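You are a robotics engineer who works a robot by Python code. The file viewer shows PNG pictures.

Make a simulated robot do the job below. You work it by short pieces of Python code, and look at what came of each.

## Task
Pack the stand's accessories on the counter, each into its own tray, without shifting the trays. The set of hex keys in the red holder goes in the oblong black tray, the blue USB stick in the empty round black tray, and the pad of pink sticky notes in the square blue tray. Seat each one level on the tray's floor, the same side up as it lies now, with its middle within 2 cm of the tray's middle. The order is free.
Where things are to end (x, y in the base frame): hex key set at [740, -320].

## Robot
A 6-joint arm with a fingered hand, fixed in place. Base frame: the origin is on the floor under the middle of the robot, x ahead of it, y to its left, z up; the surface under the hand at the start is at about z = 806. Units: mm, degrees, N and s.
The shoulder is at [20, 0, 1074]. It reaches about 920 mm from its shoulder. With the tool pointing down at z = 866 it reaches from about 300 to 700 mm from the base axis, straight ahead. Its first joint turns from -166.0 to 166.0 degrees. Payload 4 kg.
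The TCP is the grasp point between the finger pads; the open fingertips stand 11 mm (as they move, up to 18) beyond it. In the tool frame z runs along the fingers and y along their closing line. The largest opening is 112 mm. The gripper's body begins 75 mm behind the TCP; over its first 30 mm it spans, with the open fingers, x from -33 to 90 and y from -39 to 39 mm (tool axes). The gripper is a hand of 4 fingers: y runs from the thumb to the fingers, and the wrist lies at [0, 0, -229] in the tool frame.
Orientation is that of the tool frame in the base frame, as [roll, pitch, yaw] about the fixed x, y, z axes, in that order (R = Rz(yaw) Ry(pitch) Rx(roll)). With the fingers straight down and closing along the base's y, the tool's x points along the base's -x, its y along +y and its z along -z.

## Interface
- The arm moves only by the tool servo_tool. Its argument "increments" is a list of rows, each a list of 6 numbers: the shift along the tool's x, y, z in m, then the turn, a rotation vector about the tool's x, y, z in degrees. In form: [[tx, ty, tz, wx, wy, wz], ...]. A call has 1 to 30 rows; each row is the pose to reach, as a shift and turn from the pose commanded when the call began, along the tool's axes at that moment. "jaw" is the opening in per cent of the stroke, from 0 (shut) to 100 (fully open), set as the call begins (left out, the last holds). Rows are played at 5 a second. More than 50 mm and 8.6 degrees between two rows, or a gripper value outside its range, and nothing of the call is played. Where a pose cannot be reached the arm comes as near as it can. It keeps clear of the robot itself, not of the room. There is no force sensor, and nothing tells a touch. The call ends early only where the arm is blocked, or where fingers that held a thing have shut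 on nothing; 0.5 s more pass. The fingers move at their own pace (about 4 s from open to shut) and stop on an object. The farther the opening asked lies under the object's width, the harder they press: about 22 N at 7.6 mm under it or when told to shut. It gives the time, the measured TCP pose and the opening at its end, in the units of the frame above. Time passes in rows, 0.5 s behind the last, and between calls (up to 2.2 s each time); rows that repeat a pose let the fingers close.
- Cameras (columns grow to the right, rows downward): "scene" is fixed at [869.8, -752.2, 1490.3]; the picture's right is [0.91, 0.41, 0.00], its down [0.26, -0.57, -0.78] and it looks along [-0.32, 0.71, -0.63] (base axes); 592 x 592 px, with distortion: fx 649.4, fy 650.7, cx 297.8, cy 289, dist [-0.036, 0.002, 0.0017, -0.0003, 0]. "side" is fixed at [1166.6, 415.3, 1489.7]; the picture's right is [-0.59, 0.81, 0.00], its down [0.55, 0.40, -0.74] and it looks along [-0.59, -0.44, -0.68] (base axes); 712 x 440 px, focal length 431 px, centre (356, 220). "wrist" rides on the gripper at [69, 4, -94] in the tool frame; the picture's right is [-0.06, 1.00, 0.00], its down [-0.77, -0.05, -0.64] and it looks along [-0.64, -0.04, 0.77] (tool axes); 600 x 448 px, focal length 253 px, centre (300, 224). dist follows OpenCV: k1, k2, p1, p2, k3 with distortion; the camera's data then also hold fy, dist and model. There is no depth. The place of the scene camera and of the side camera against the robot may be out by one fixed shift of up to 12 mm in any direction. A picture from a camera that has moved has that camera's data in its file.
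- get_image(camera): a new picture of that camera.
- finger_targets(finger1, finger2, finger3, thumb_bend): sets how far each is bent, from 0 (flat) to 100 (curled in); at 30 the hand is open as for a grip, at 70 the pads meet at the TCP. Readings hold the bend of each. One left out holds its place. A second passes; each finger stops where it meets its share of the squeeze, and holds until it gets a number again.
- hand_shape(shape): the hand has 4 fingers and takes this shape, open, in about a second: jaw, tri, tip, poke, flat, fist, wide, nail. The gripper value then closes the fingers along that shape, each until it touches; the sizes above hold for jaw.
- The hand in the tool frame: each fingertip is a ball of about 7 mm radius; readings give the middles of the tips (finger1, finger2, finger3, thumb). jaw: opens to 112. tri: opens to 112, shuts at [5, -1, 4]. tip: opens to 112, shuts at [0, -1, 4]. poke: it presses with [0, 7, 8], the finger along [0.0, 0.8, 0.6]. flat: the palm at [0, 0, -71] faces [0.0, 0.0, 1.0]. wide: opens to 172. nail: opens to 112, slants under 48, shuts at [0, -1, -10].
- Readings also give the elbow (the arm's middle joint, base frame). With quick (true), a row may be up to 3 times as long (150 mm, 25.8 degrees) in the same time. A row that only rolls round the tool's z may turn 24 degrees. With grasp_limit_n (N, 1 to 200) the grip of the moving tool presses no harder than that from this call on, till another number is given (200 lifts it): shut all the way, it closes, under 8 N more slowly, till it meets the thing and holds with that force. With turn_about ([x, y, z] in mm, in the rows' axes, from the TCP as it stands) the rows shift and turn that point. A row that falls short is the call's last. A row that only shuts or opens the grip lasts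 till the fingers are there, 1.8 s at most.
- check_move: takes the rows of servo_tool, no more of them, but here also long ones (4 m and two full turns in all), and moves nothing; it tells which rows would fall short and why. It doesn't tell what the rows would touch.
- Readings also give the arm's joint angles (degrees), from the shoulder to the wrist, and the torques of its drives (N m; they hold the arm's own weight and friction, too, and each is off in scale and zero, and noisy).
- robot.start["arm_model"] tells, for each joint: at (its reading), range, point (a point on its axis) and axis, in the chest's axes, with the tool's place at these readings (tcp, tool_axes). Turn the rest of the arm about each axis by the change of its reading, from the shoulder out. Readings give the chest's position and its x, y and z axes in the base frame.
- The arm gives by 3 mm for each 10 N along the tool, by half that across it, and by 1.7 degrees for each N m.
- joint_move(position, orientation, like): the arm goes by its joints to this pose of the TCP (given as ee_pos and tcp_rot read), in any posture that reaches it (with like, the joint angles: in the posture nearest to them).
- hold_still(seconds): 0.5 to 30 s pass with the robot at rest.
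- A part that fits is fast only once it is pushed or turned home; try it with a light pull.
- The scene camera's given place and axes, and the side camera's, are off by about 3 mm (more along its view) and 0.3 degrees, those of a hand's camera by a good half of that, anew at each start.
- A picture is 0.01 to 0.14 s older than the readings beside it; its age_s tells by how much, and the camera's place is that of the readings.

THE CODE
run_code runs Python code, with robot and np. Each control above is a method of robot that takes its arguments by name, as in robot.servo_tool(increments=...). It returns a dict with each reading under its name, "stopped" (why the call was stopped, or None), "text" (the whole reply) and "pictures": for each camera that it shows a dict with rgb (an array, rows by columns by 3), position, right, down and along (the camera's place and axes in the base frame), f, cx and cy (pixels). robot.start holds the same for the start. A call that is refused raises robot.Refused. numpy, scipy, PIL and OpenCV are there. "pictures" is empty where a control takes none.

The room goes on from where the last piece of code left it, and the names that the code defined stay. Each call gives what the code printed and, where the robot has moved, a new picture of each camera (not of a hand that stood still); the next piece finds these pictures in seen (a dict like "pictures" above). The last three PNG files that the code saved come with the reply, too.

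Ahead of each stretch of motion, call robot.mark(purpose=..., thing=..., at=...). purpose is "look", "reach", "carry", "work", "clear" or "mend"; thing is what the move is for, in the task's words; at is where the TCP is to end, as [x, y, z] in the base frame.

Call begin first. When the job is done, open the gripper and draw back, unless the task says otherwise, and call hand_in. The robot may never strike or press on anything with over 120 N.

Request:
begin()

```text
The code runs in /workdir/runs/start0.
clock: 0.0
ee_pos: [484.4, -132.9, 1091.4]
tcp_rot: [180.0, 0.1, 180.0]
grip_width: 111.8
shape: jaw
bend: [30.0, 30.0, 30.0, 30.0]
fingertips: [[18.5, 62.1, 4.4], [-0.6, 61.9, 5.0], [-18.5, 62.5, 4.4], [0.7, -63.7, 4.0]]
joint angles: [16.1, 24.3, 0.0, 90.6, 0.0, 65.1, -106.1]
joint torques: [-1.66, -18.35, 0.22, -3.87, -0.6, -0.09, 0.21]
elbow: [203.9, -54.5, 1412.8]
chest position: [-0.3, 0.1, 1074.1]
chest axes: [[1.0, 0.0, 0.0], [0.0, 1.0, 0.0], [0.0, 0.0, 1.0]]
at 0 s; pictures: scene, wrist, side
```

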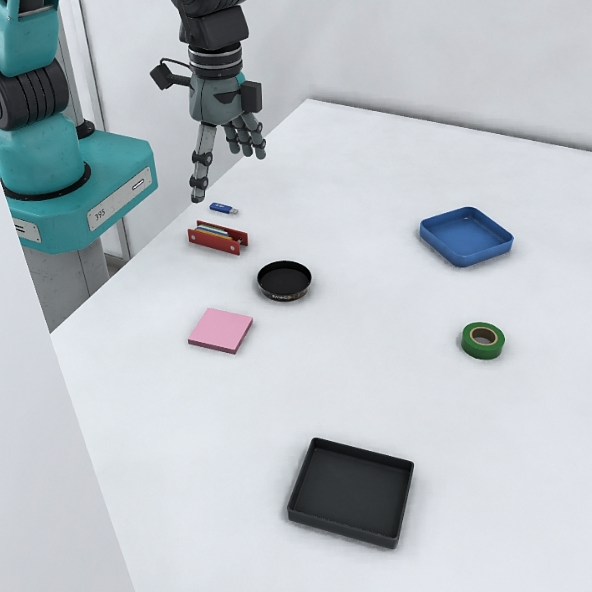

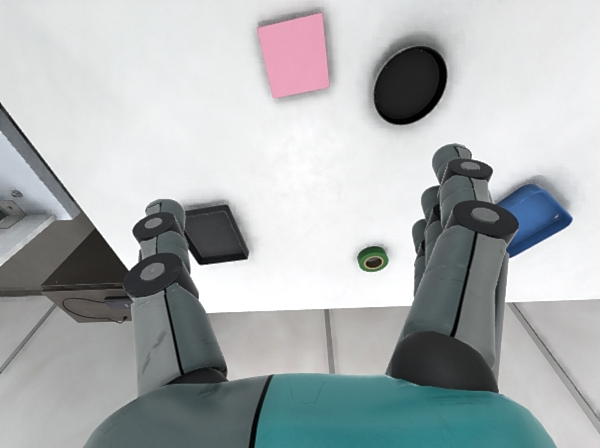

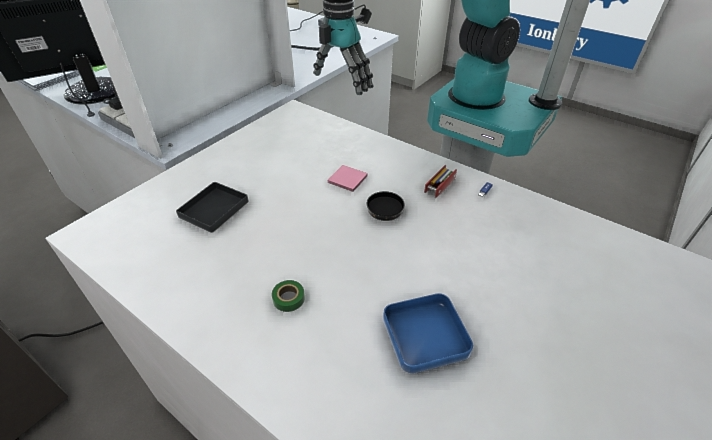

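```python
import cv2, pprint
from PIL import Image
s=robot.start
print(s.keys())
for k,v in s.items():
    if k!='pictures': print(k, v)
for k,p in s['pictures'].items():
    print(k,{a:(b if a!='rgb' else b.shape) for a,b in p.items()})
def crop(p,box,sc,name):
    im=Image.fromarray(p['rgb'] if isinstance(p,dict) else p).crop(box)
    im=im.resize((im.width*sc,im.height*sc),Image.BICUBIC); im.save(name)
P=s['pictures']
crop(P['scene'],(170,185,330,365),6,'a.png')
crop(P['side'],(315,150,505,235),6,'b.png')
crop(P['wrist'],(240,0,460,140),5,'c.png')
```

```text
dict_keys(['stopped', 'text', 'clock', 'ee_pos', 'tcp_rot', 'grip_width', 'shape', 'bend', 'fingertips', 'joint angles', 'joint torques', 'elbow', 'chest position', 'chest axes', 'pictures', 'arm_model'])
stopped None
text clock: 0.0
ee_pos: [484.4, -132.9, 1091.4]
tcp_rot: [180.0, 0.1, 180.0]
grip_width: 111.8
shape: jaw
bend: [30.0, 30.0, 30.0, 30.0]
fingertips: [[18.5, 62.1, 4.4], [-0.6, 61.9, 5.0], [-18.5, 62.5, 4.4], [0.7, -63.7, 4.0]]
joint angles: [16.1, 24.3, 0.0, 90.6, 0.0, 65.1, -106.1]
joint torques: [-1.66, -18.35, 0.22, -3.87, -0.6, -0.09, 0.21]
elbow: [203.9, -54.5, 1412.8]
chest position: [-0.3, 0.1, 1074.1]
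chest axes: [[1.0, 0.0, 0.0], [0.0, 1.0, 0.0], [0.0, 0.0, 1.0]]
clock 0.0
ee_pos [484.4, -132.9, 1091.4]
tcp_rot [180.0, 0.1, 180.0]
grip_width 111.8
shape jaw
bend [30.0, 30.0, 30.0, 30.0]
fingertips [[18.5, 62.1, 4.4], [-0.6, 61.9, 5.0], [-18.5, 62.5, 4.4], [0.7, -63.7, 4.0]]
joint angles [16.1, 24.3, 0.0, 90.6, 0.0, 65.1, -106.1]
joint torques [-1.66, -18.35, 0.22, -3.87, -0.6, -0.09, 0.21]
elbow [203.9, -54.5, 1412.8]
chest position [-0.3, 0.1, 1074.1]
chest axes [[1.0, 0.0, 0.0], [0.0, 1.0, 0.0], [0.0, 0.0, 1.0]]
arm_model {'at': [16.07, 24.29, 0.0, 90.62, 0.01, 65.09, -106.07], 'range': [[-164.0, 164.0], [-84.0, 118.0], [0.0, 0.0], [2.0, 147.0], [-84.0, 84.0], [-115.0, 115.0], [-172.0, 172.0]], 'point': [[20.0, 0.0, -164.7], [20.0, 0.0, 0.0], [66.1, -13.3, 106.2], [206.2, -53.6, 338.7], [416.4, -114.2, 278.2], [484.1, -133.7, 245.5], [484.1, -133.7, 175.5]], 'axis': [[0.0, 0.0, -1.0], [0.2767, 0.9609, 0.0], [0.0, 0.0, 0.0], [0.2767, 0.9609, 0.0], [-0.4048, 0.1166, -0.907], [0.2768, 0.9609, 0.0], [0.0, 0.0, -1.0]], 'slides': [False, False, False, False, False, False, False], 'tcp': [484.1, -133.7, 16.8], 'tool_axes': [[-1.0, 0.0, 0.0], [0.0, 1.0, 0.0], [0.0, 0.0, -1.0]]}
scene {'position': array([ 869.8, -752.2, 1490.3]), 'right': array([0.9109, 0.4125, 0.    ]), 'down': array([ 0.2602, -0.5746, -0.776 ]), 'along': array([-0.3201,  0.7069, -0.6307]), 'f': 649.4, 'cx': 297.8, 'cy': 289.0, 'fy': 650.7, 'dist': array([-0.036 ,  0.002 ,  0.0017, -0.0003,  0.    ]), 'model': 'radial', 'age_s': 0.075, 'rgb': (592, 592, 3)}
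wrist {'position': array([ 415.2, -128.3, 1184.9]), 'right': array([ 0.0648,  0.9979, -0.0012]), 'down': array([ 0.7655, -0.0489,  0.6416]), 'along': array([ 0.6402, -0.0425, -0.7671]), 'f': 253.0, 'cx': 300.0, 'cy': 224.0, 'age_s': 0.069, 'rgb': (448, 600, 3)}
side {'position': array([1166.6,  415.3, 1489.7]), 'right': array([-0.5932,  0.8051,  0.    ]), 'down': array([ 0.545 ,  0.4016, -0.736 ]), 'along': array([-0.5925, -0.4366, -0.677 ]), 'f': 430.8, 'cx': 356.0, 'cy': 220.0, 'age_s': 0.063, 'rgb': (440, 712, 3)}
at 0 s; pictures: a.png, b.png, c.png
```

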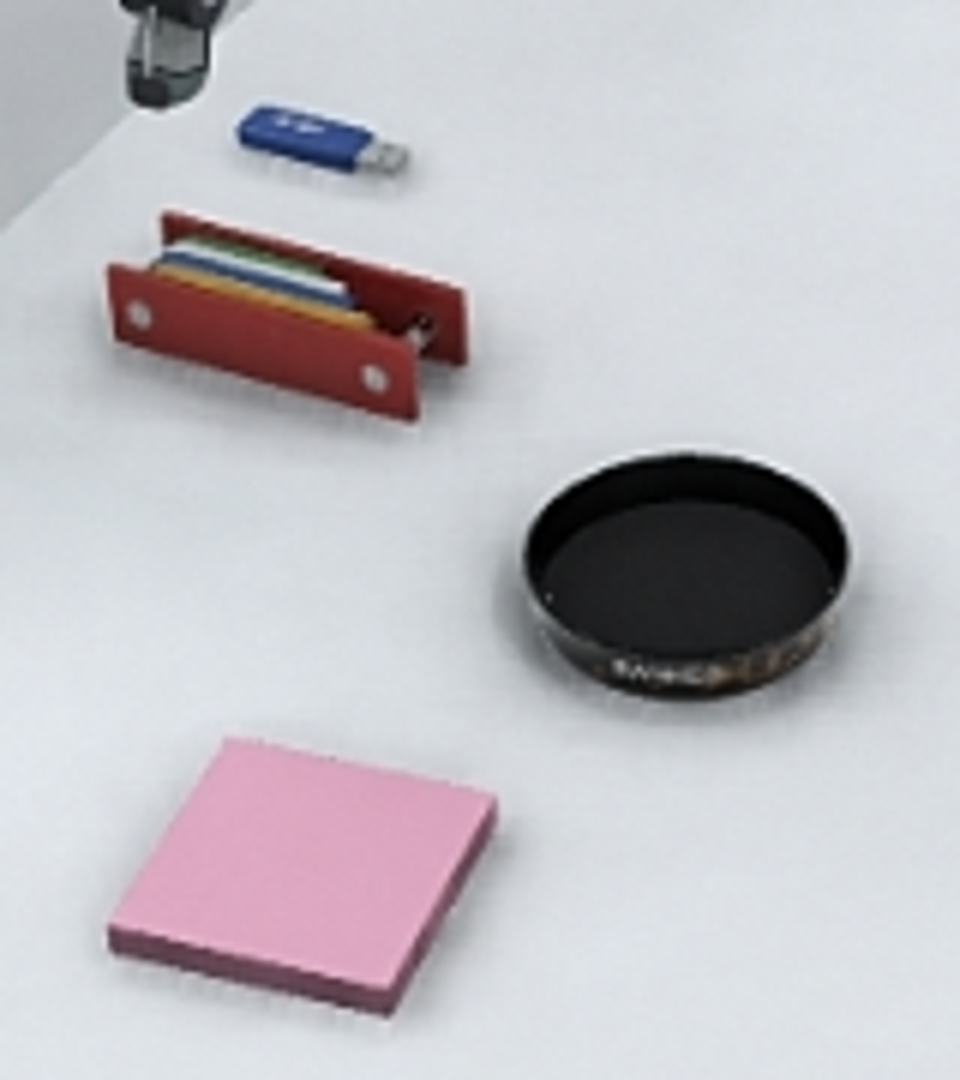

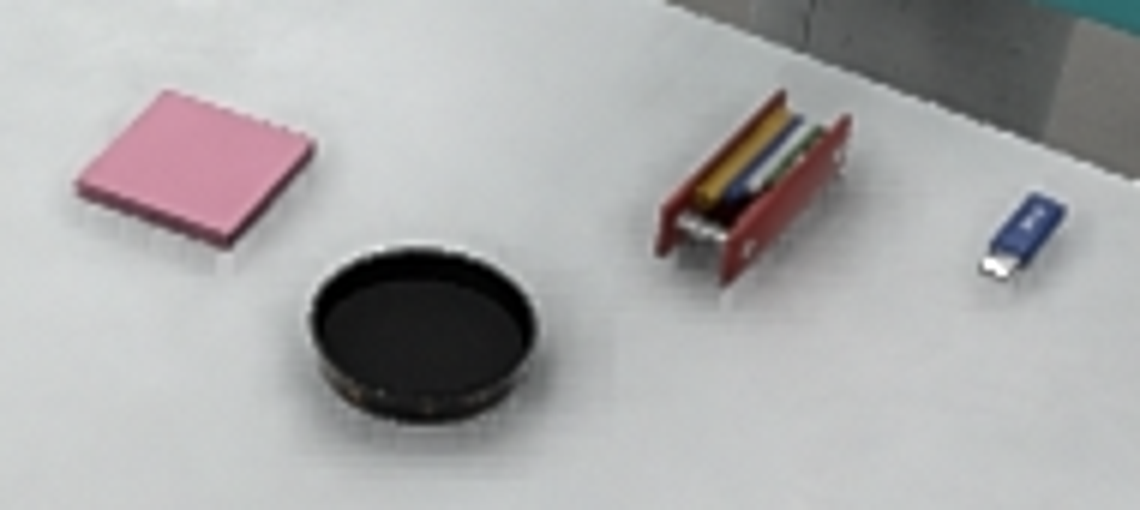

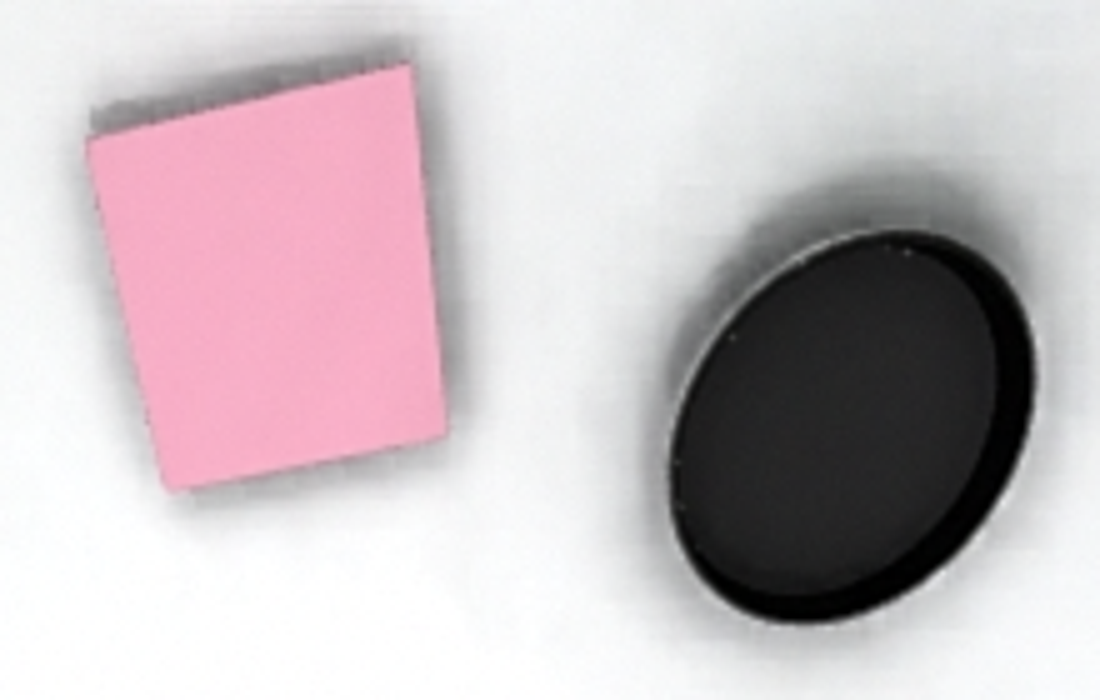

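```python
def multi(items,name):
    ims=[]
    for p,box,sc in items:
        im=Image.fromarray(p['rgb']).crop(box); ims.append(im.resize((im.width*sc,im.height*sc),Image.BICUBIC))
    W=sum(i.width for i in ims);H=max(i.height for i in ims)
    o=Image.new('RGB',(W,H));x=0
    for i in ims:o.paste(i,(x,0));x+=i.width
    o.save(name)
multi([(P['scene'],(275,425,425,560),6),(P['side'],(165,170,265,245),6)],'a.png')
multi([(P['scene'],(410,195,525,280),6),(P['side'],(372,280,487,385),6)],'b.png')
multi([(P['wrist'],(170,190,270,280),6),(P['wrist'],(485,170,585,270),6)],'c.png')
```

```text
at 0 s; pictures: a.png, b.png, c.png
```

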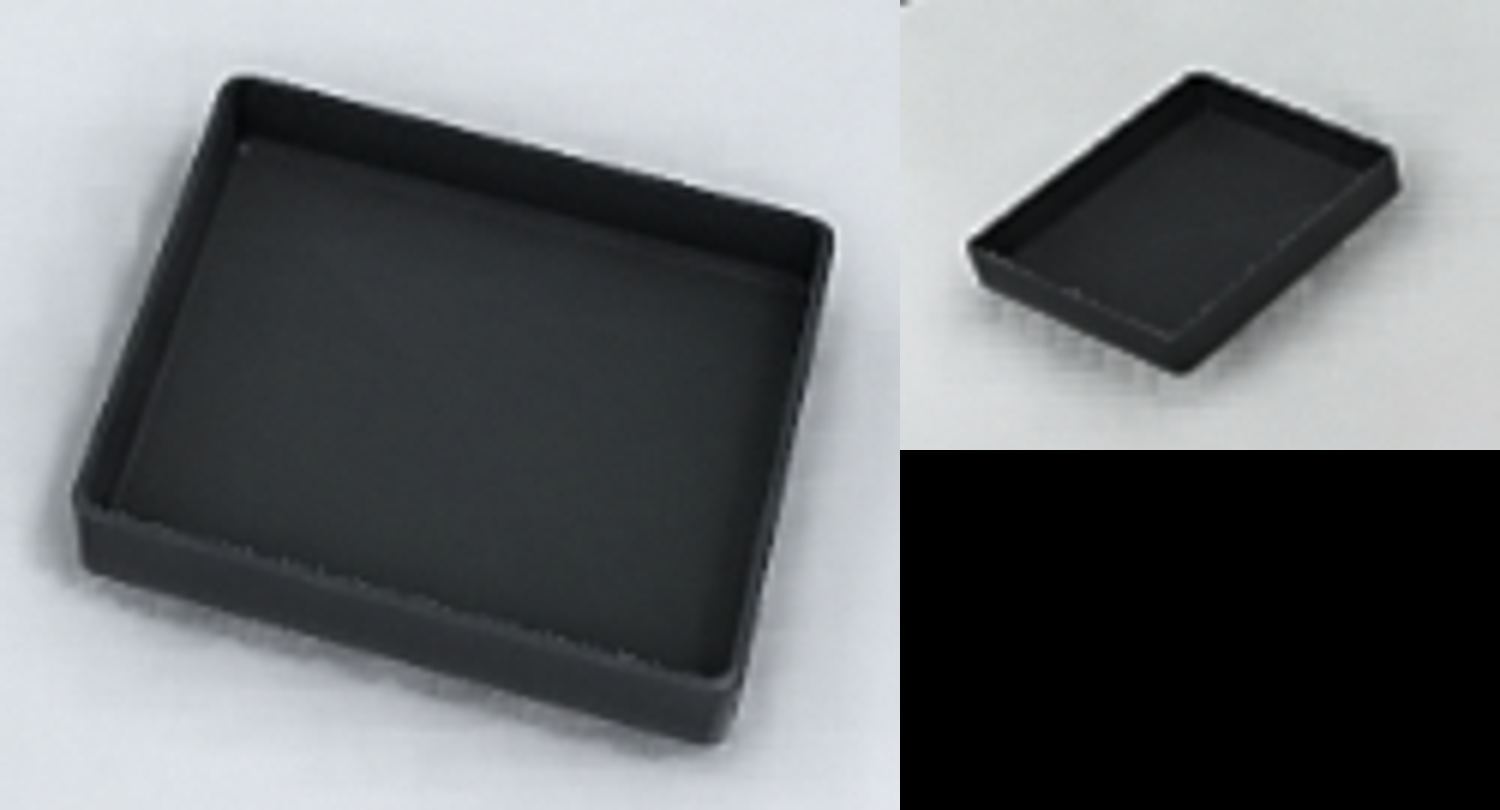

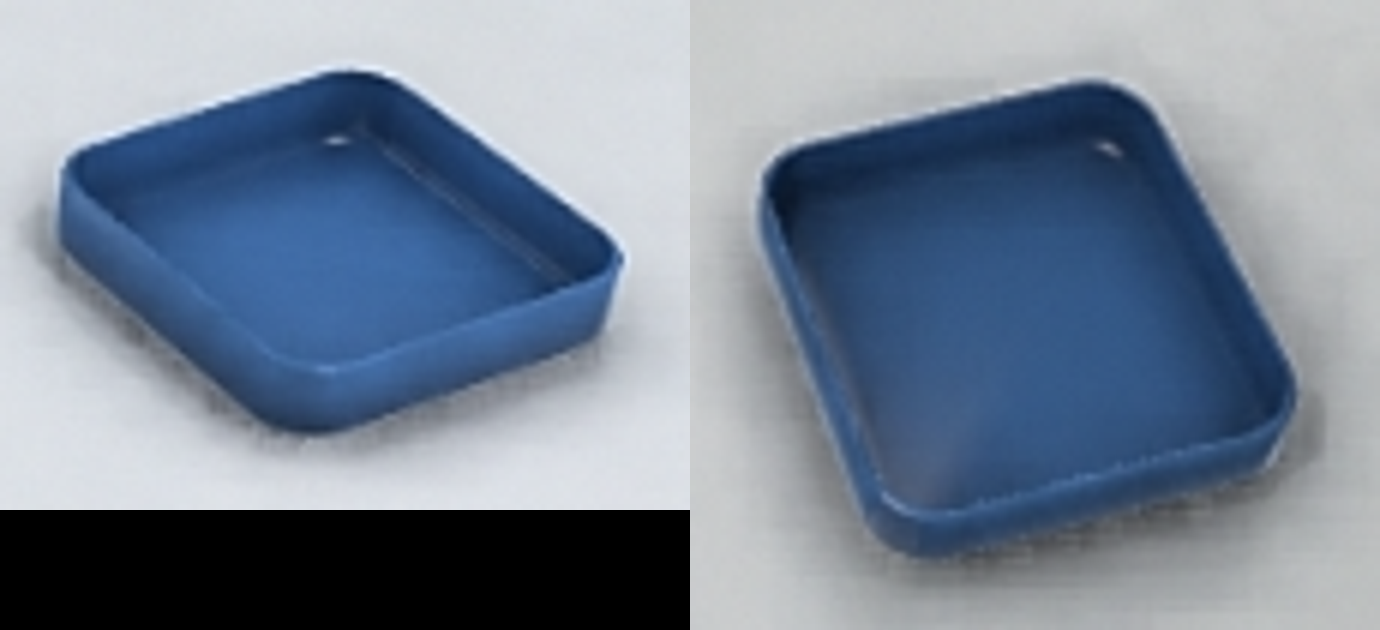

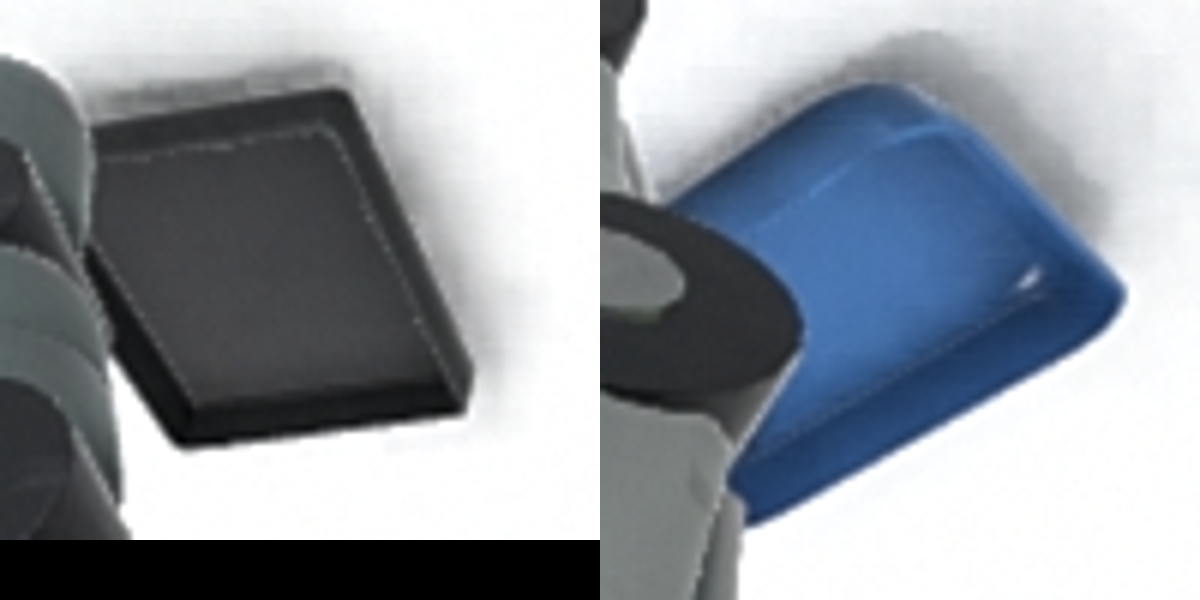

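```python
np.set_printoptions(precision=1,suppress=True,linewidth=150)
def Rc(p): return np.array([p['right'],p['down'],p['along']],float)
def ray(p,uv):
    x=(uv[0]-p['cx'])/p['f']; y=(uv[1]-p['cy'])/p.get('fy',p['f'])
    if 'dist' in p:
        x,y=cv2.undistortPoints(np.array([[[x,y]]],float),np.eye(3),np.array(p['dist'],float))[0,0]
    d=Rc(p).T@np.array([x,y,1.]); return np.array(p['position'],float),d/np.linalg.norm(d)
def proj(p,X):
    X=np.atleast_2d(np.array(X,float)); c=(X-np.array(p['position']))@Rc(p).T
    x=c[:,0]/c[:,2];y=c[:,1]/c[:,2]
    if 'dist' in p:
        k1,k2,p1,p2,k3=p['dist'];r2=x*x+y*y;g=1+k1*r2+k2*r2**2+k3*r2**3
        x,y=x*g+2*p1*x*y+p2*(r2+2*x*x), y*g+p1*(r2+2*y*y)+2*p2*x*y
    return np.c_[x*p['f']+p['cx'],y*p.get('fy',p['f'])+p['cy']]
def onz(p,uv,z):
    o,d=ray(p,uv); return o+d*(z-o[2])/d[2]
def tri(obs):
    A=np.zeros((3,3));b=np.zeros(3);rs=[ray(p,uv) for p,uv in obs]
    for o,d in rs:
        M=np.eye(3)-np.outer(d,d);A+=M;b+=M@o
    X=np.linalg.solve(A,b)
    return X,np.array([np.linalg.norm(np.cross(X-o,d)) for o,d in rs])
sc,sd,w0=P['scene'],P['side'],P['wrist']
A=lambda u,v:(170+u/6,185+v/6)
B=lambda u,v:(315+u/6,150+v/6)
C=lambda u,v:(240+u/5,v/5)
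pts={
'pad--':[('scene',A(107,925)),('side',B(166,89)),('wrist',C(86,141))],
'pad-+':[('scene',A(227,737)),('side',B(318,139)),('wrist',C(412,62))],
'pad++':[('scene',A(499,795)),('side',B(228,236)),('wrist',C(449,434))],
'pad+-':[('scene',A(393,990)),('side',B(75,182)),('wrist',C(168,493))],
'hex--':[('scene',A(108,264)),('side',B(782,89))],
'hex-+':[('scene',A(163,211)),('side',B(850,114))],
'hex++':[('scene',A(466,289)),('side',B(727,240))],
'hex+-':[('scene',A(416,343)),('side',B(663,208))],
'hex+-b':[('scene',A(418,421)),('side',B(659,254))],
'hex++b':[('scene',A(467,364)),('side',B(725,284))],
'usbtip':[('scene',A(408,156)),('side',B(993,268))],
'usbend':[('scene',A(247,114)),('side',B(1050,197))],
'round':[('scene',A(687,555)),('side',B(424,322))],
'ob-+':[('scene',(275+232/6,425+74/6)),('side',(165+(1395-900)/6,170+150/6)),('wrist',(170+327/6,190+124/6))],
'ob++':[('scene',(275+834/6,425+224/6)),('side',(165+(1172-900)/6,170+339/6)),('wrist',(170+467/6,190+412/6))],
'ob+-':[('scene',(275+738/6,425+688/6)),('side',(165+(965-900)/6,170+245/6)),('wrist',(170+178/6,190+450/6))],
'ob--':[('scene',(275+72/6,425+505/6)),('side',(165+(1197-900)/6,170+68/6))],
}
for k,v in pts.items():
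    print(k,*tri([(P[c],uv) for c,uv in v[:2]]), *(tri([(P[c],uv) for c,uv in v]) if len(v)>2 else []), onz(w0,v[2][1],816 if k[0]=='p' else 826) if len(v)>2 else '')
def show(p,Xs,box,s_,name=None,lines=None):
    im=np.array(Image.fromarray(p['rgb']).crop(box).resize(((box[2]-box[0])*s_,(box[3]-box[1])*s_),Image.BICUBIC))
    if Xs is not None:
        for u,v in proj(p,Xs): cv2.circle(im,(int((u-box[0])*s_),int((v-box[1])*s_)),3,(255,255,0),-1)
    for L in lines or []:
        q=((proj(p,L)-np.array(box[:2]))*s_).astype(np.int32); cv2.polylines(im,[q],False,(0,255,0),1)
    if name: Image.fromarray(im).save(name)
    return im
from scipy.spatial.transform import Rotation as Ro
def Rt(r): return Ro.from_euler('xyz',r,degrees=True).as_matrix()
tips=np.array(s['ee_pos'])+np.array(s['fingertips'])@Rt(s['tcp_rot']).T
show(sc,tips,(140,30,290,220),5,'a.png');show(sd,tips,(295,0,395,110),8,'b.png');show(w0,tips,(100,110,560,330),3,'c.png')
```

```text
pad-- [ 426.6 -175.   818.7] [1. 1.] [ 426.3 -176.5  818.8] [1.7 1.6 2.1] [ 425.9 -178.9  816. ]
pad-+ [416.6 -99.4 818. ] [1.3 1.3] [ 416.7 -101.3  818.1] [1.6 2.4 2.6] [ 416.8 -103.8  816. ]
pad++ [493.4 -90.7 818.1] [0.8 0.8] [492.6 -92.4 817.6] [2.  1.4 2.5] [492.2 -94.7 816. ]
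pad+- [ 502.6 -165.2  818. ] [1. 1.] [ 501.9 -167.1  817.9] [2.1 1.6 2.7] [ 501.6 -169.9  816. ]
hex-- [286.5  55.4 836.4] [0.2 0.2] 
hex-+ [286.1  87.5 836.3] [0.5 0.5] 
hex++ [392.2  86.6 836.5] [0.7 0.7] 
hex+- [391.4  55.9 837.2] [0.2 0.2] 
hex+-b [389.7  55.5 810.3] [1.5 1.5] 
hex++b [389.8  87.  810.2] [1. 1.] 
usbtip [322.9 173.7 816.7] [1.1 1.1] 
usbend [263.8 173.3 817.1] [0.4 0.4] 
round [499.7  10.6 826.7] [0.8 0.8] 
ob-+ [ 674.2 -273.2  830.5] [0.8 0.8] [ 673.3 -275.3  830.4] [2.4 1.4 2.8] [ 675.5 -279.7  826. ]
ob++ [ 800.2 -257.7  830.7] [1. 1.] [ 799.3 -259.6  830. ] [2.5 1.2 2.5] [ 802.  -263.1  826. ]
ob+- [ 813.3 -363.3  831.1] [1.2 1.2] [ 812.2 -365.1  830.4] [2.8 1.  2.6] [ 815.2 -369.9  826. ]
ob-- [ 686.5 -379.1  831. ] [1.1 1.1]
at 0 s; pictures: a.png, b.png, c.png
```

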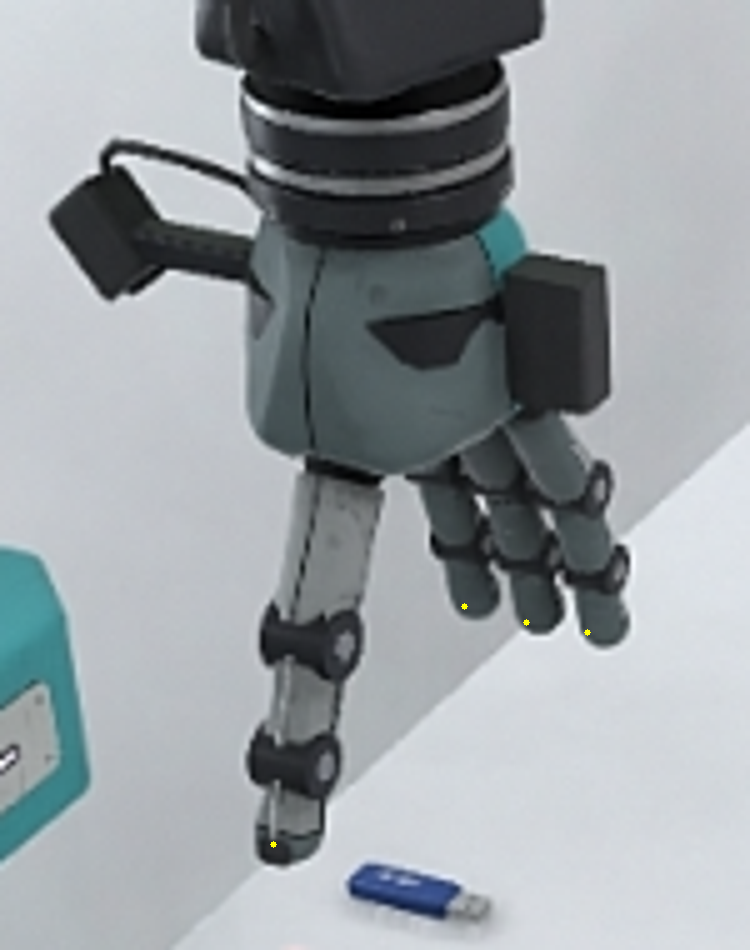

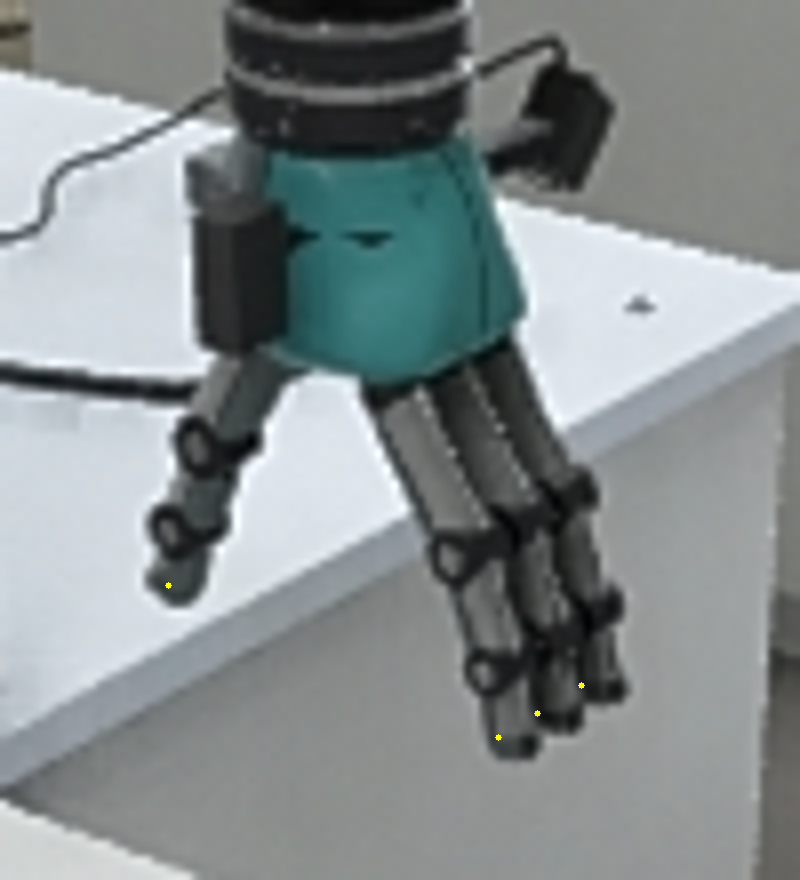

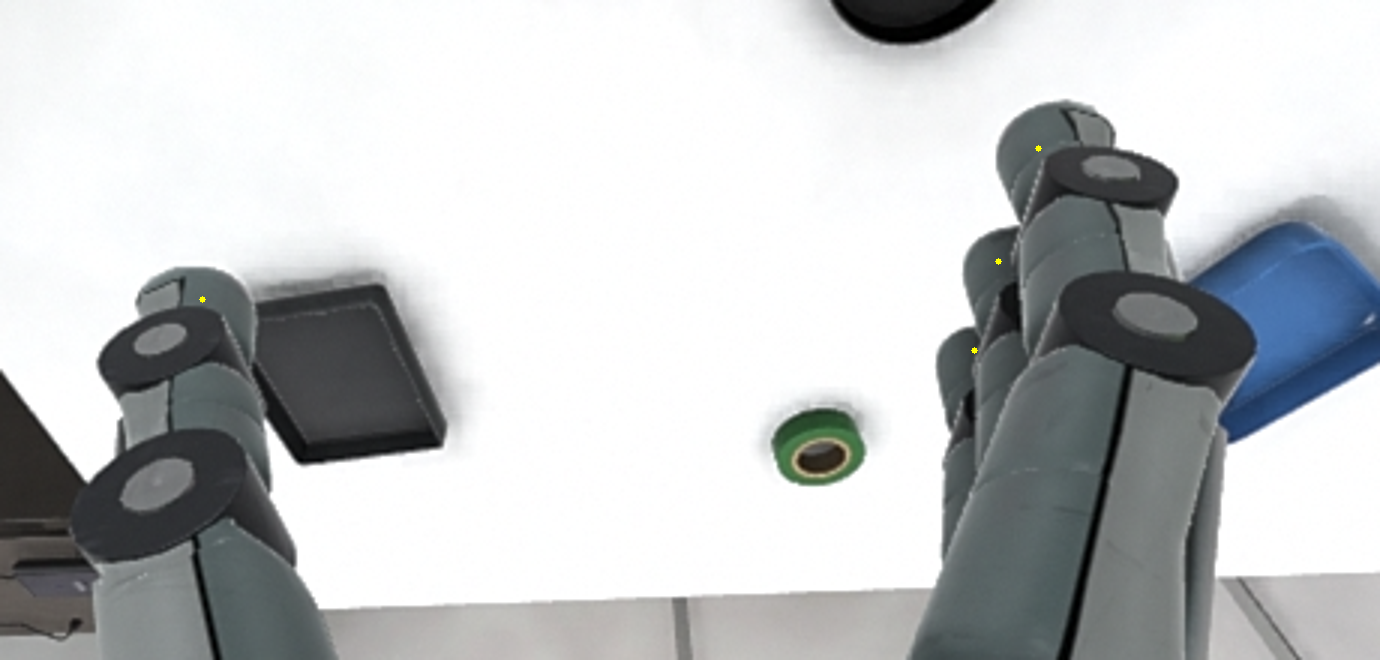

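```python
from scipy.optimize import least_squares
def adj(p,dp,dr):
    q=dict(p);R=Ro.from_rotvec(np.radians(dr)).as_matrix()
    q['position']=np.array(p['position'])+dp
    for k in('right','down','along'):q[k]=R@np.array(p[k])
    return q
tipobs=[('scene',0,(140+475/5,30+595/5)),('scene',1,(140+540/5,30+610/5)),('scene',2,(140+605/5,30+623/5)),('scene',3,(140+289/5,30+834/5)),
('side',3,(295+177/8,580/8)),('side',2,(295+512/8,733/8)),('side',1,(295+556/8,706/8)),('side',0,(295+601/8,678/8))]
pts['pad+-b']=[('scene',A(391,1017)),('side',B(79,196))]
pts['pad++b']=[('scene',A(498,820)),('side',B(230,249))]
keys=list(pts)
X0=np.array([tri([(P[c],uv) for c,uv in pts[k]])[0] for k in keys])
def cams(v): return {'scene':adj(sc,v[0:3]+v[18:21],v[3:6]),'side':adj(sd,v[6:9]+v[18:21],v[9:12]),'wrist':adj(w0,v[12:15],v[15:18])}
def res(v):
    c=cams(v);X=v[21:].reshape(-1,3);r=[v[0:3]/3,v[3:6]/.25,v[6:9]/3,v[9:12]/.25,v[12:15]/1.5,v[15:18]/.15,v[18:21]/7]
    for k,x in zip(keys,X):
        for n,uv in pts[k]: r.append((proj(c[n],x)[0]-uv)/(0.8 if k[:2] in('ob','us','ro') else 0.4))
        if k.endswith('b'): r.append([(x[2]-806)/1.5])
    for n,i,uv in tipobs: r.append((proj(c[n],tips[i])[0]-uv)/1.2)
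    return np.concatenate(r)
o=least_squares(res,np.r_[np.zeros(21),X0.ravel()]);print(o.cost,np.round(o.x[:21],2).tolist())
CV=o.x[:21].copy();CC=cams(CV)
for k,x in zip(keys,o.x[21:].reshape(-1,3)):print(k,x)
def fix(p,n): 
    q=dict(CC[n]);q['rgb']=p['rgb'];return q
SC,SD=CC['scene'],CC['side']
def rrect(cx,cy,yaw,a,b,r,z,n=8):
    L=[]
    for i,(sx,sy) in enumerate([(1,1),(-1,1),(-1,-1),(1,-1)]):
        for t in np.linspace(0,90,n)+90*i:
            L.append([sx*(a/2-r)+r*np.cos(np.radians(t)),sy*(b/2-r)+r*np.sin(np.radians(t))])
    L.append(L[0]);L=np.array(L);c,s_=np.cos(np.radians(yaw)),np.sin(np.radians(yaw))
    return np.c_[L@np.array([[c,s_],[-s_,c]])+[cx,cy],np.full(len(L),z)]
def ortho(p,c,half,z,s_=5):
    g=(np.arange(2*half*s_)+.5)/s_-half
    xx,yy=np.meshgrid(c[0]+g,c[1]-g)
    uv=proj(p,np.c_[xx.ravel(),yy.ravel(),np.full(xx.size,z)])-.5
    im=cv2.remap(p['rgb'],uv[:,0].reshape(xx.shape).astype('f'),uv[:,1].reshape(xx.shape).astype('f'),cv2.INTER_CUBIC)
    for a in range(-half//10*10,half+1,10):
        for b in range(-half//10*10,half+1,10):
            cv2.circle(im,(int((a+half)*s_),int((half-b)*s_)),3 if a==b==0 else 1,(255,255,0),-1)
    return im
def save(name,*ims): Image.fromarray(np.hstack(ims)).save(name)
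print(tri([(SC,(410+342/6,195+215/6)),(SD,(372+(1028-690)/6,280+290/6))]))
cb=tri([(SC,(410+342/6,195+215/6)),(SD,(372+(1028-690)/6,280+290/6))])[0]
save('a.png',ortho(SC,cb,90,829,4),ortho(SD,cb,90,829,4))
multi([(sc,(203,195,245,222),18),(sd,(472,175,500,202),18)],'b.png')
save('c.png',ortho(SC,(499,6),60,823,4),ortho(SD,(499,6),60,823,4),ortho(CC['wrist'],(499,6),60,823,4))
```

```text
8.357662033933543 [-1.23, -0.28, 0.24, -0.16, -0.03, -0.06, 1.0, -0.32, -0.25, 0.07, -0.1, 0.05, -0.47, -0.18, 0.02, -0.01, 0.04, 0.07, -1.22, -3.3, -0.06]
pad-- [ 425.3 -179.3  815.4]
pad-+ [ 415.9 -104.   815. ]
pad++ [491.8 -94.8 814.5]
pad+- [ 501.3 -170.   814.9]
hex-- [285.   51.1 833.1]
hex-+ [284.6  83.3 832.9]
hex++ [390.6  82.4 833.4]
hex+- [389.9  51.7 834. ]
hex+-b [388.4  51.3 806.4]
hex++b [388.4  82.8 806.4]
usbtip [321.5 169.7 812.9]
usbend [262.3 169.2 813.5]
round [498.4   6.3 823.4]
ob-+ [ 673.2 -278.2  828.1]
ob++ [ 799.5 -262.2  827.6]
ob+- [ 812.6 -367.9  828.1]
ob-- [ 685.4 -383.7  828. ]
pad+-b [ 500.1 -170.   805.6]
pad++b [491.2 -95.4 806.3]
(array([744.5, 259. , 829.9]), array([0.7, 0.7]))
at 0 s; pictures: a.png, b.png, c.png
```

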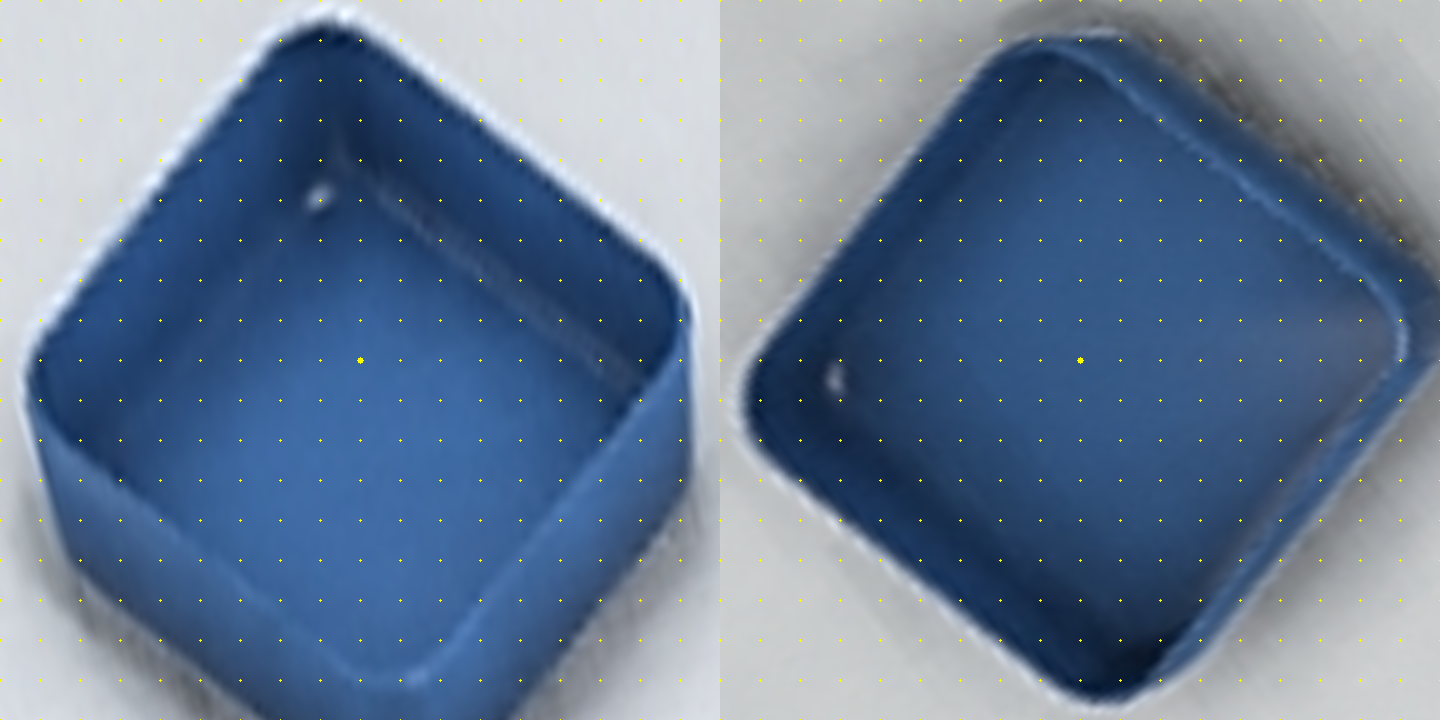

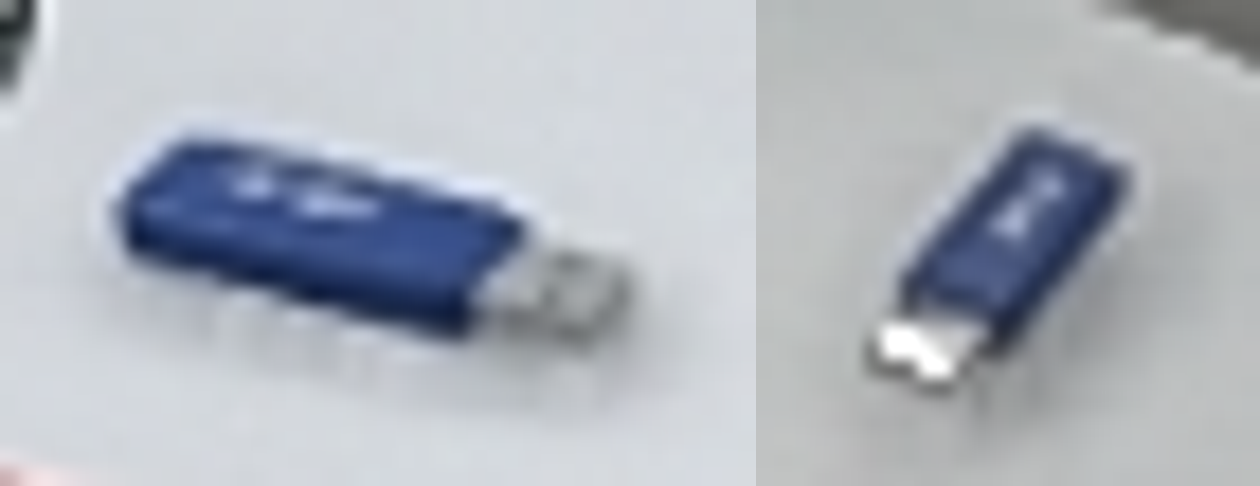

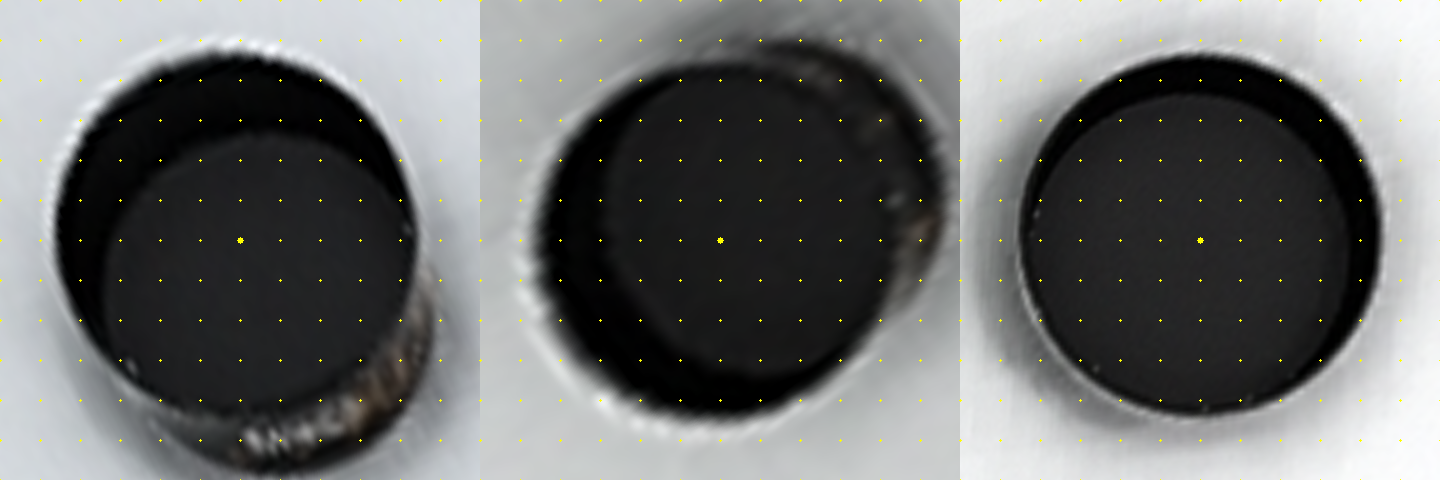

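```python
BL=[rrect(744,257,51,133,133,17,831),rrect(744,257,51,131,131,17,806)]
a=show(SC,None,(410,190,525,295),6,lines=BL);b=show(SD,None,(372,280,487,385),6,lines=BL);c=show(CC['wrist'],None,(490,170,585,275),6,lines=BL)
save('a.png',a,b,c)
UL=[rrect(285.5,169.3,0,47,18,2,814),rrect(285.5,169.3,0,47,18,2,806),rrect(315,169.3,0,12,12,.1,812.2)]
save('b.png',show(SC,None,(203,195,245,222),18,lines=UL),show(SD,None,(472,175,500,202),18,lines=UL))
AM=s['arm_model'];CH=np.array([0,0,1074.])
def fk(q):
    p=np.array(AM['tcp'],float);R=np.array(AM['tool_axes'],float).T
    for i in range(6,-1,-1):
        ax=np.array(AM['axis'][i],float)
        if not ax.any():continue
        Q=Ro.from_rotvec(ax/np.linalg.norm(ax)*np.radians(q[i]-AM['at'][i])).as_matrix();c=np.array(AM['point'][i])
        p=c+Q@(p-c);R=Q@R
    return p+CH,R
idx=[0,1,3,4,5,6];rg=np.array(AM['range'])[idx];rg[2,0]=12.5
def ik(p,R,q0):
    def f(v):
        q=np.zeros(7);q[idx]=v;a,b=fk(q)
        return np.r_[a-p,200*Ro.from_matrix(b@R.T).as_rotvec()]
    o=least_squares(f,np.clip(np.array(q0,float)[idx],rg[:,0]+.1,rg[:,1]-.1),bounds=(rg[:,0],rg[:,1]))
    q=np.zeros(7);q[idx]=o.x;return q,round(float(np.linalg.norm(o.fun)),1)
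R0=np.diag([-1.,1,-1])
def ori(yaw,tilt,side=0):
    # tilt>0: fingers point along heading yaw (camera on the low side); tilt<0: the other way (camera high)
    return Ro.from_euler('ZYX',[yaw,-tilt,side],degrees=True).as_matrix()@R0
q0=s['joint angles']
for nm,p,yaws in [('oblong',[742.7,-323,826],[7,0,-10,-24]),('blue',[744,257,821],[51,45,35,20])]:
    for y in yaws:
        for t in [20,24,28,32,36,40]:
            print(nm,y,t,*ik(np.array(p),ori(y,t),[24 if p[1]<0 else -20,70,50,0,0,30,-90]))
for t in [-36,-30,0,10,20,30]:
    print('hex',t,*ik(np.array([337,67,823]),ori(0,t),q0))
for y in [7,97,-83]:
  for t in [-28,28]: print('pad',y,t,*ik(np.array([458.6,-137,818]),ori(y,t),q0))
print('usb',*ik(np.array([288,169,815]),ori(0,0),q0))
```

```text
oblong 7 20 [  28.8   86.8    0.    14.7  -18.4   55.4 -107.9] 25.0
oblong 7 24 [  29.9   87.     0.    15.2  -21.8   52.3 -106. ] 18.0
oblong 7 28 [  31.1   87.3    0.    15.7  -25.    49.1 -104.5] 11.4
oblong 7 32 [  32.2   87.7    0.    16.   -28.1   45.7 -103.4] 5.1
oblong 7 36 [  33.1   85.6    0.    22.5  -29.2   39.  -105. ] 0.0
oblong 7 40 [  33.8   81.5    0.    34.2  -28.5   28.6 -108.8] 0.0
oblong 0 20 [  28.    87.1    0.    14.   -15.    55.9 -103.3] 20.8
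oblong 0 24 [  28.9   87.2    0.    14.4  -17.9   53.  -101.7] 12.8
oblong 0 28 [  29.9   87.5    0.    14.8  -20.8   50.  -100.4] 5.0
oblong 0 32 [  30.5   83.2    0.    26.2  -20.7   40.4 -102.8] 0.0
oblong 0 36 [  31.1   79.2    0.    37.4  -20.5   29.9 -105.4] 0.0
oblong 0 40 [  31.8   77.3    0.    44.1  -21.3   21.7 -107.1] 0.0
oblong -10 20 [ 26.5  87.4   0.   13.1  -9.3  56.6 -97.4] 16.3
oblong -10 24 [ 27.1  87.6   0.   13.3 -11.3  54.  -96.3] 7.1
oblong -10 28 [ 27.6  83.5   0.   23.6 -11.6  45.4 -97.3] 0.0
oblong -10 32 [ 27.9  78.3   0.   37.4 -11.2  33.1 -99.1] 0.0
oblong -10 36 [  28.3   75.7    0.    45.3  -11.6   23.9 -100.2] 0.0
oblong -10 40 [  28.7   74.1    0.    51.3  -12.4   15.8 -101.1] 0.0
oblong -24 20 [ 24.1  87.5   0.   12.5  -0.   57.1 -90. ] 13.9
oblong -24 24 [ 24.1  87.8   0.   12.5  -0.1  54.8 -90. ] 3.9
oblong -24 28 [ 24.1  80.6   0.   30.4  -0.1  41.  -90. ] 0.0
oblong -24 32 [ 24.1  76.5   0.   41.3  -0.1  30.1 -90.1] 0.0
oblong -24 36 [ 24.1  74.2   0.   48.8  -0.1  21.  -90.1] 0.0
oblong -24 40 [ 24.1  72.7   0.   54.5  -0.1  12.8 -90.1] 0.0
blue 51 20 [ -14.1   86.6    0.    15.6  -21.4   57.6 -106.5] 10.2
blue 51 24 [ -12.8   86.7    0.    16.3  -25.1   54.3 -104.6] 3.4
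blue 51 28 [ -12.1   81.6    0.    29.4  -24.1   43.9 -108.2] 0.0
blue 51 32 [ -11.4   78.3    0.    38.9  -24.2   34.6 -110.7] 0.0
blue 51 36 [ -10.5   76.5    0.    45.   -25.4   27.1 -112.4] 0.0
blue 51 40 [  -9.6   75.6    0.    49.6  -26.9   20.4 -114. ] 0.0
blue 45 20 [ -14.9   86.8    0.    14.9  -18.4   58.2 -102.6] 6.3
blue 45 24 [ -14.1   83.2    0.    24.2  -19.    50.1 -103.9] 0.0
blue 45 28 [ -13.5   78.1    0.    37.4  -18.3   38.6 -106.7] 0.0
blue 45 32 [ -12.8   75.6    0.    45.   -19.    30.1 -108.3] 0.0
blue 45 36 [ -12.1   74.1    0.    50.6  -20.2   22.6 -109.6] 0.0
blue 45 40 [ -11.3   73.2    0.    55.1  -21.7   15.6 -110.9] 0.0
blue 35 20 [-16.5  87.2   0.   13.6 -12.2  59.3 -96.9] 1.2
blue 35 24 [ -16.3   78.7    0.    34.5  -10.4   43.5 -100. ] 0.0
blue 35 28 [ -15.8   75.2    0.    44.   -10.7   33.6 -101.1] 0.0
blue 35 32 [ -15.4   73.     0.    50.9  -11.3   25.1 -102. ] 0.0
blue 35 36 [ -14.9   71.6    0.    56.4  -12.2   17.3 -102.8] 0.0
blue 35 40 [ -14.3   70.7    0.    60.9  -13.3   10.  -103.8] 0.0
blue 20 20 [-19.5  83.    0.   23.2  -0.3  53.8 -90.3] 0.0
blue 20 24 [-19.4  76.9   0.   38.4  -0.3  40.6 -90.3] 0.0
blue 20 28 [-19.4  73.8   0.   47.3  -0.3  30.9 -90.3] 0.0
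blue 20 32 [-19.4  71.7   0.   54.   -0.3  22.3 -90.4] 0.0
blue 20 36 [-19.4  70.2   0.   59.5  -0.4  14.2 -90.4] 0.0
blue 20 40 [-19.4  69.3   0.   64.1  -0.4   6.6 -90.4] 0.0
hex -36 [ -7.2  52.1   0.  110.2  -7.1  53.3 -78.4] 0.0
hex -30 [ -7.8  49.1   0.  115.   -5.6  45.6 -79.2] 0.0
hex 0 [-11.9  39.2   0.  138.5   0.    2.4 -78.1] 0.0
hex 10 [-14.3  39.1   0.  145.8   2.5 -14.6 -75.3] 0.0
hex 20 [-17.5  40.6   0.  147.    6.4 -22.3 -70.6] 20.6
hex 30 [-22.4  43.1   0.  147.   12.6 -28.4 -62.5] 44.4
pad 7 -28 [  10.4   59.4    0.    84.6   17.3   61.8 -120.8] 0.0
pad 7 28 [  27.8   46.3    0.   129.9  -16.5  -19.  -127. ] 0.0
pad 97 -28 [  -7.4   52.6    0.   123.5   35.2   -1.1 -172. ] 49.8
pad 97 28 [  35.3   69.7    0.    68.3  -58.    64.7 -172. ] 55.8
pad -83 -28 [ 32.6  56.    0.   96.2 -29.4  42.6 -22.3] 0.0
pad -83 28 [ -0.8  49.9   0.  116.7  28.2   8.9 -11.7] 0.0
usb [-32.2  40.5   0.  139.7   0.   -0.2 -57.8] 0.0
at 0 s; pictures: a.png, b.png
```

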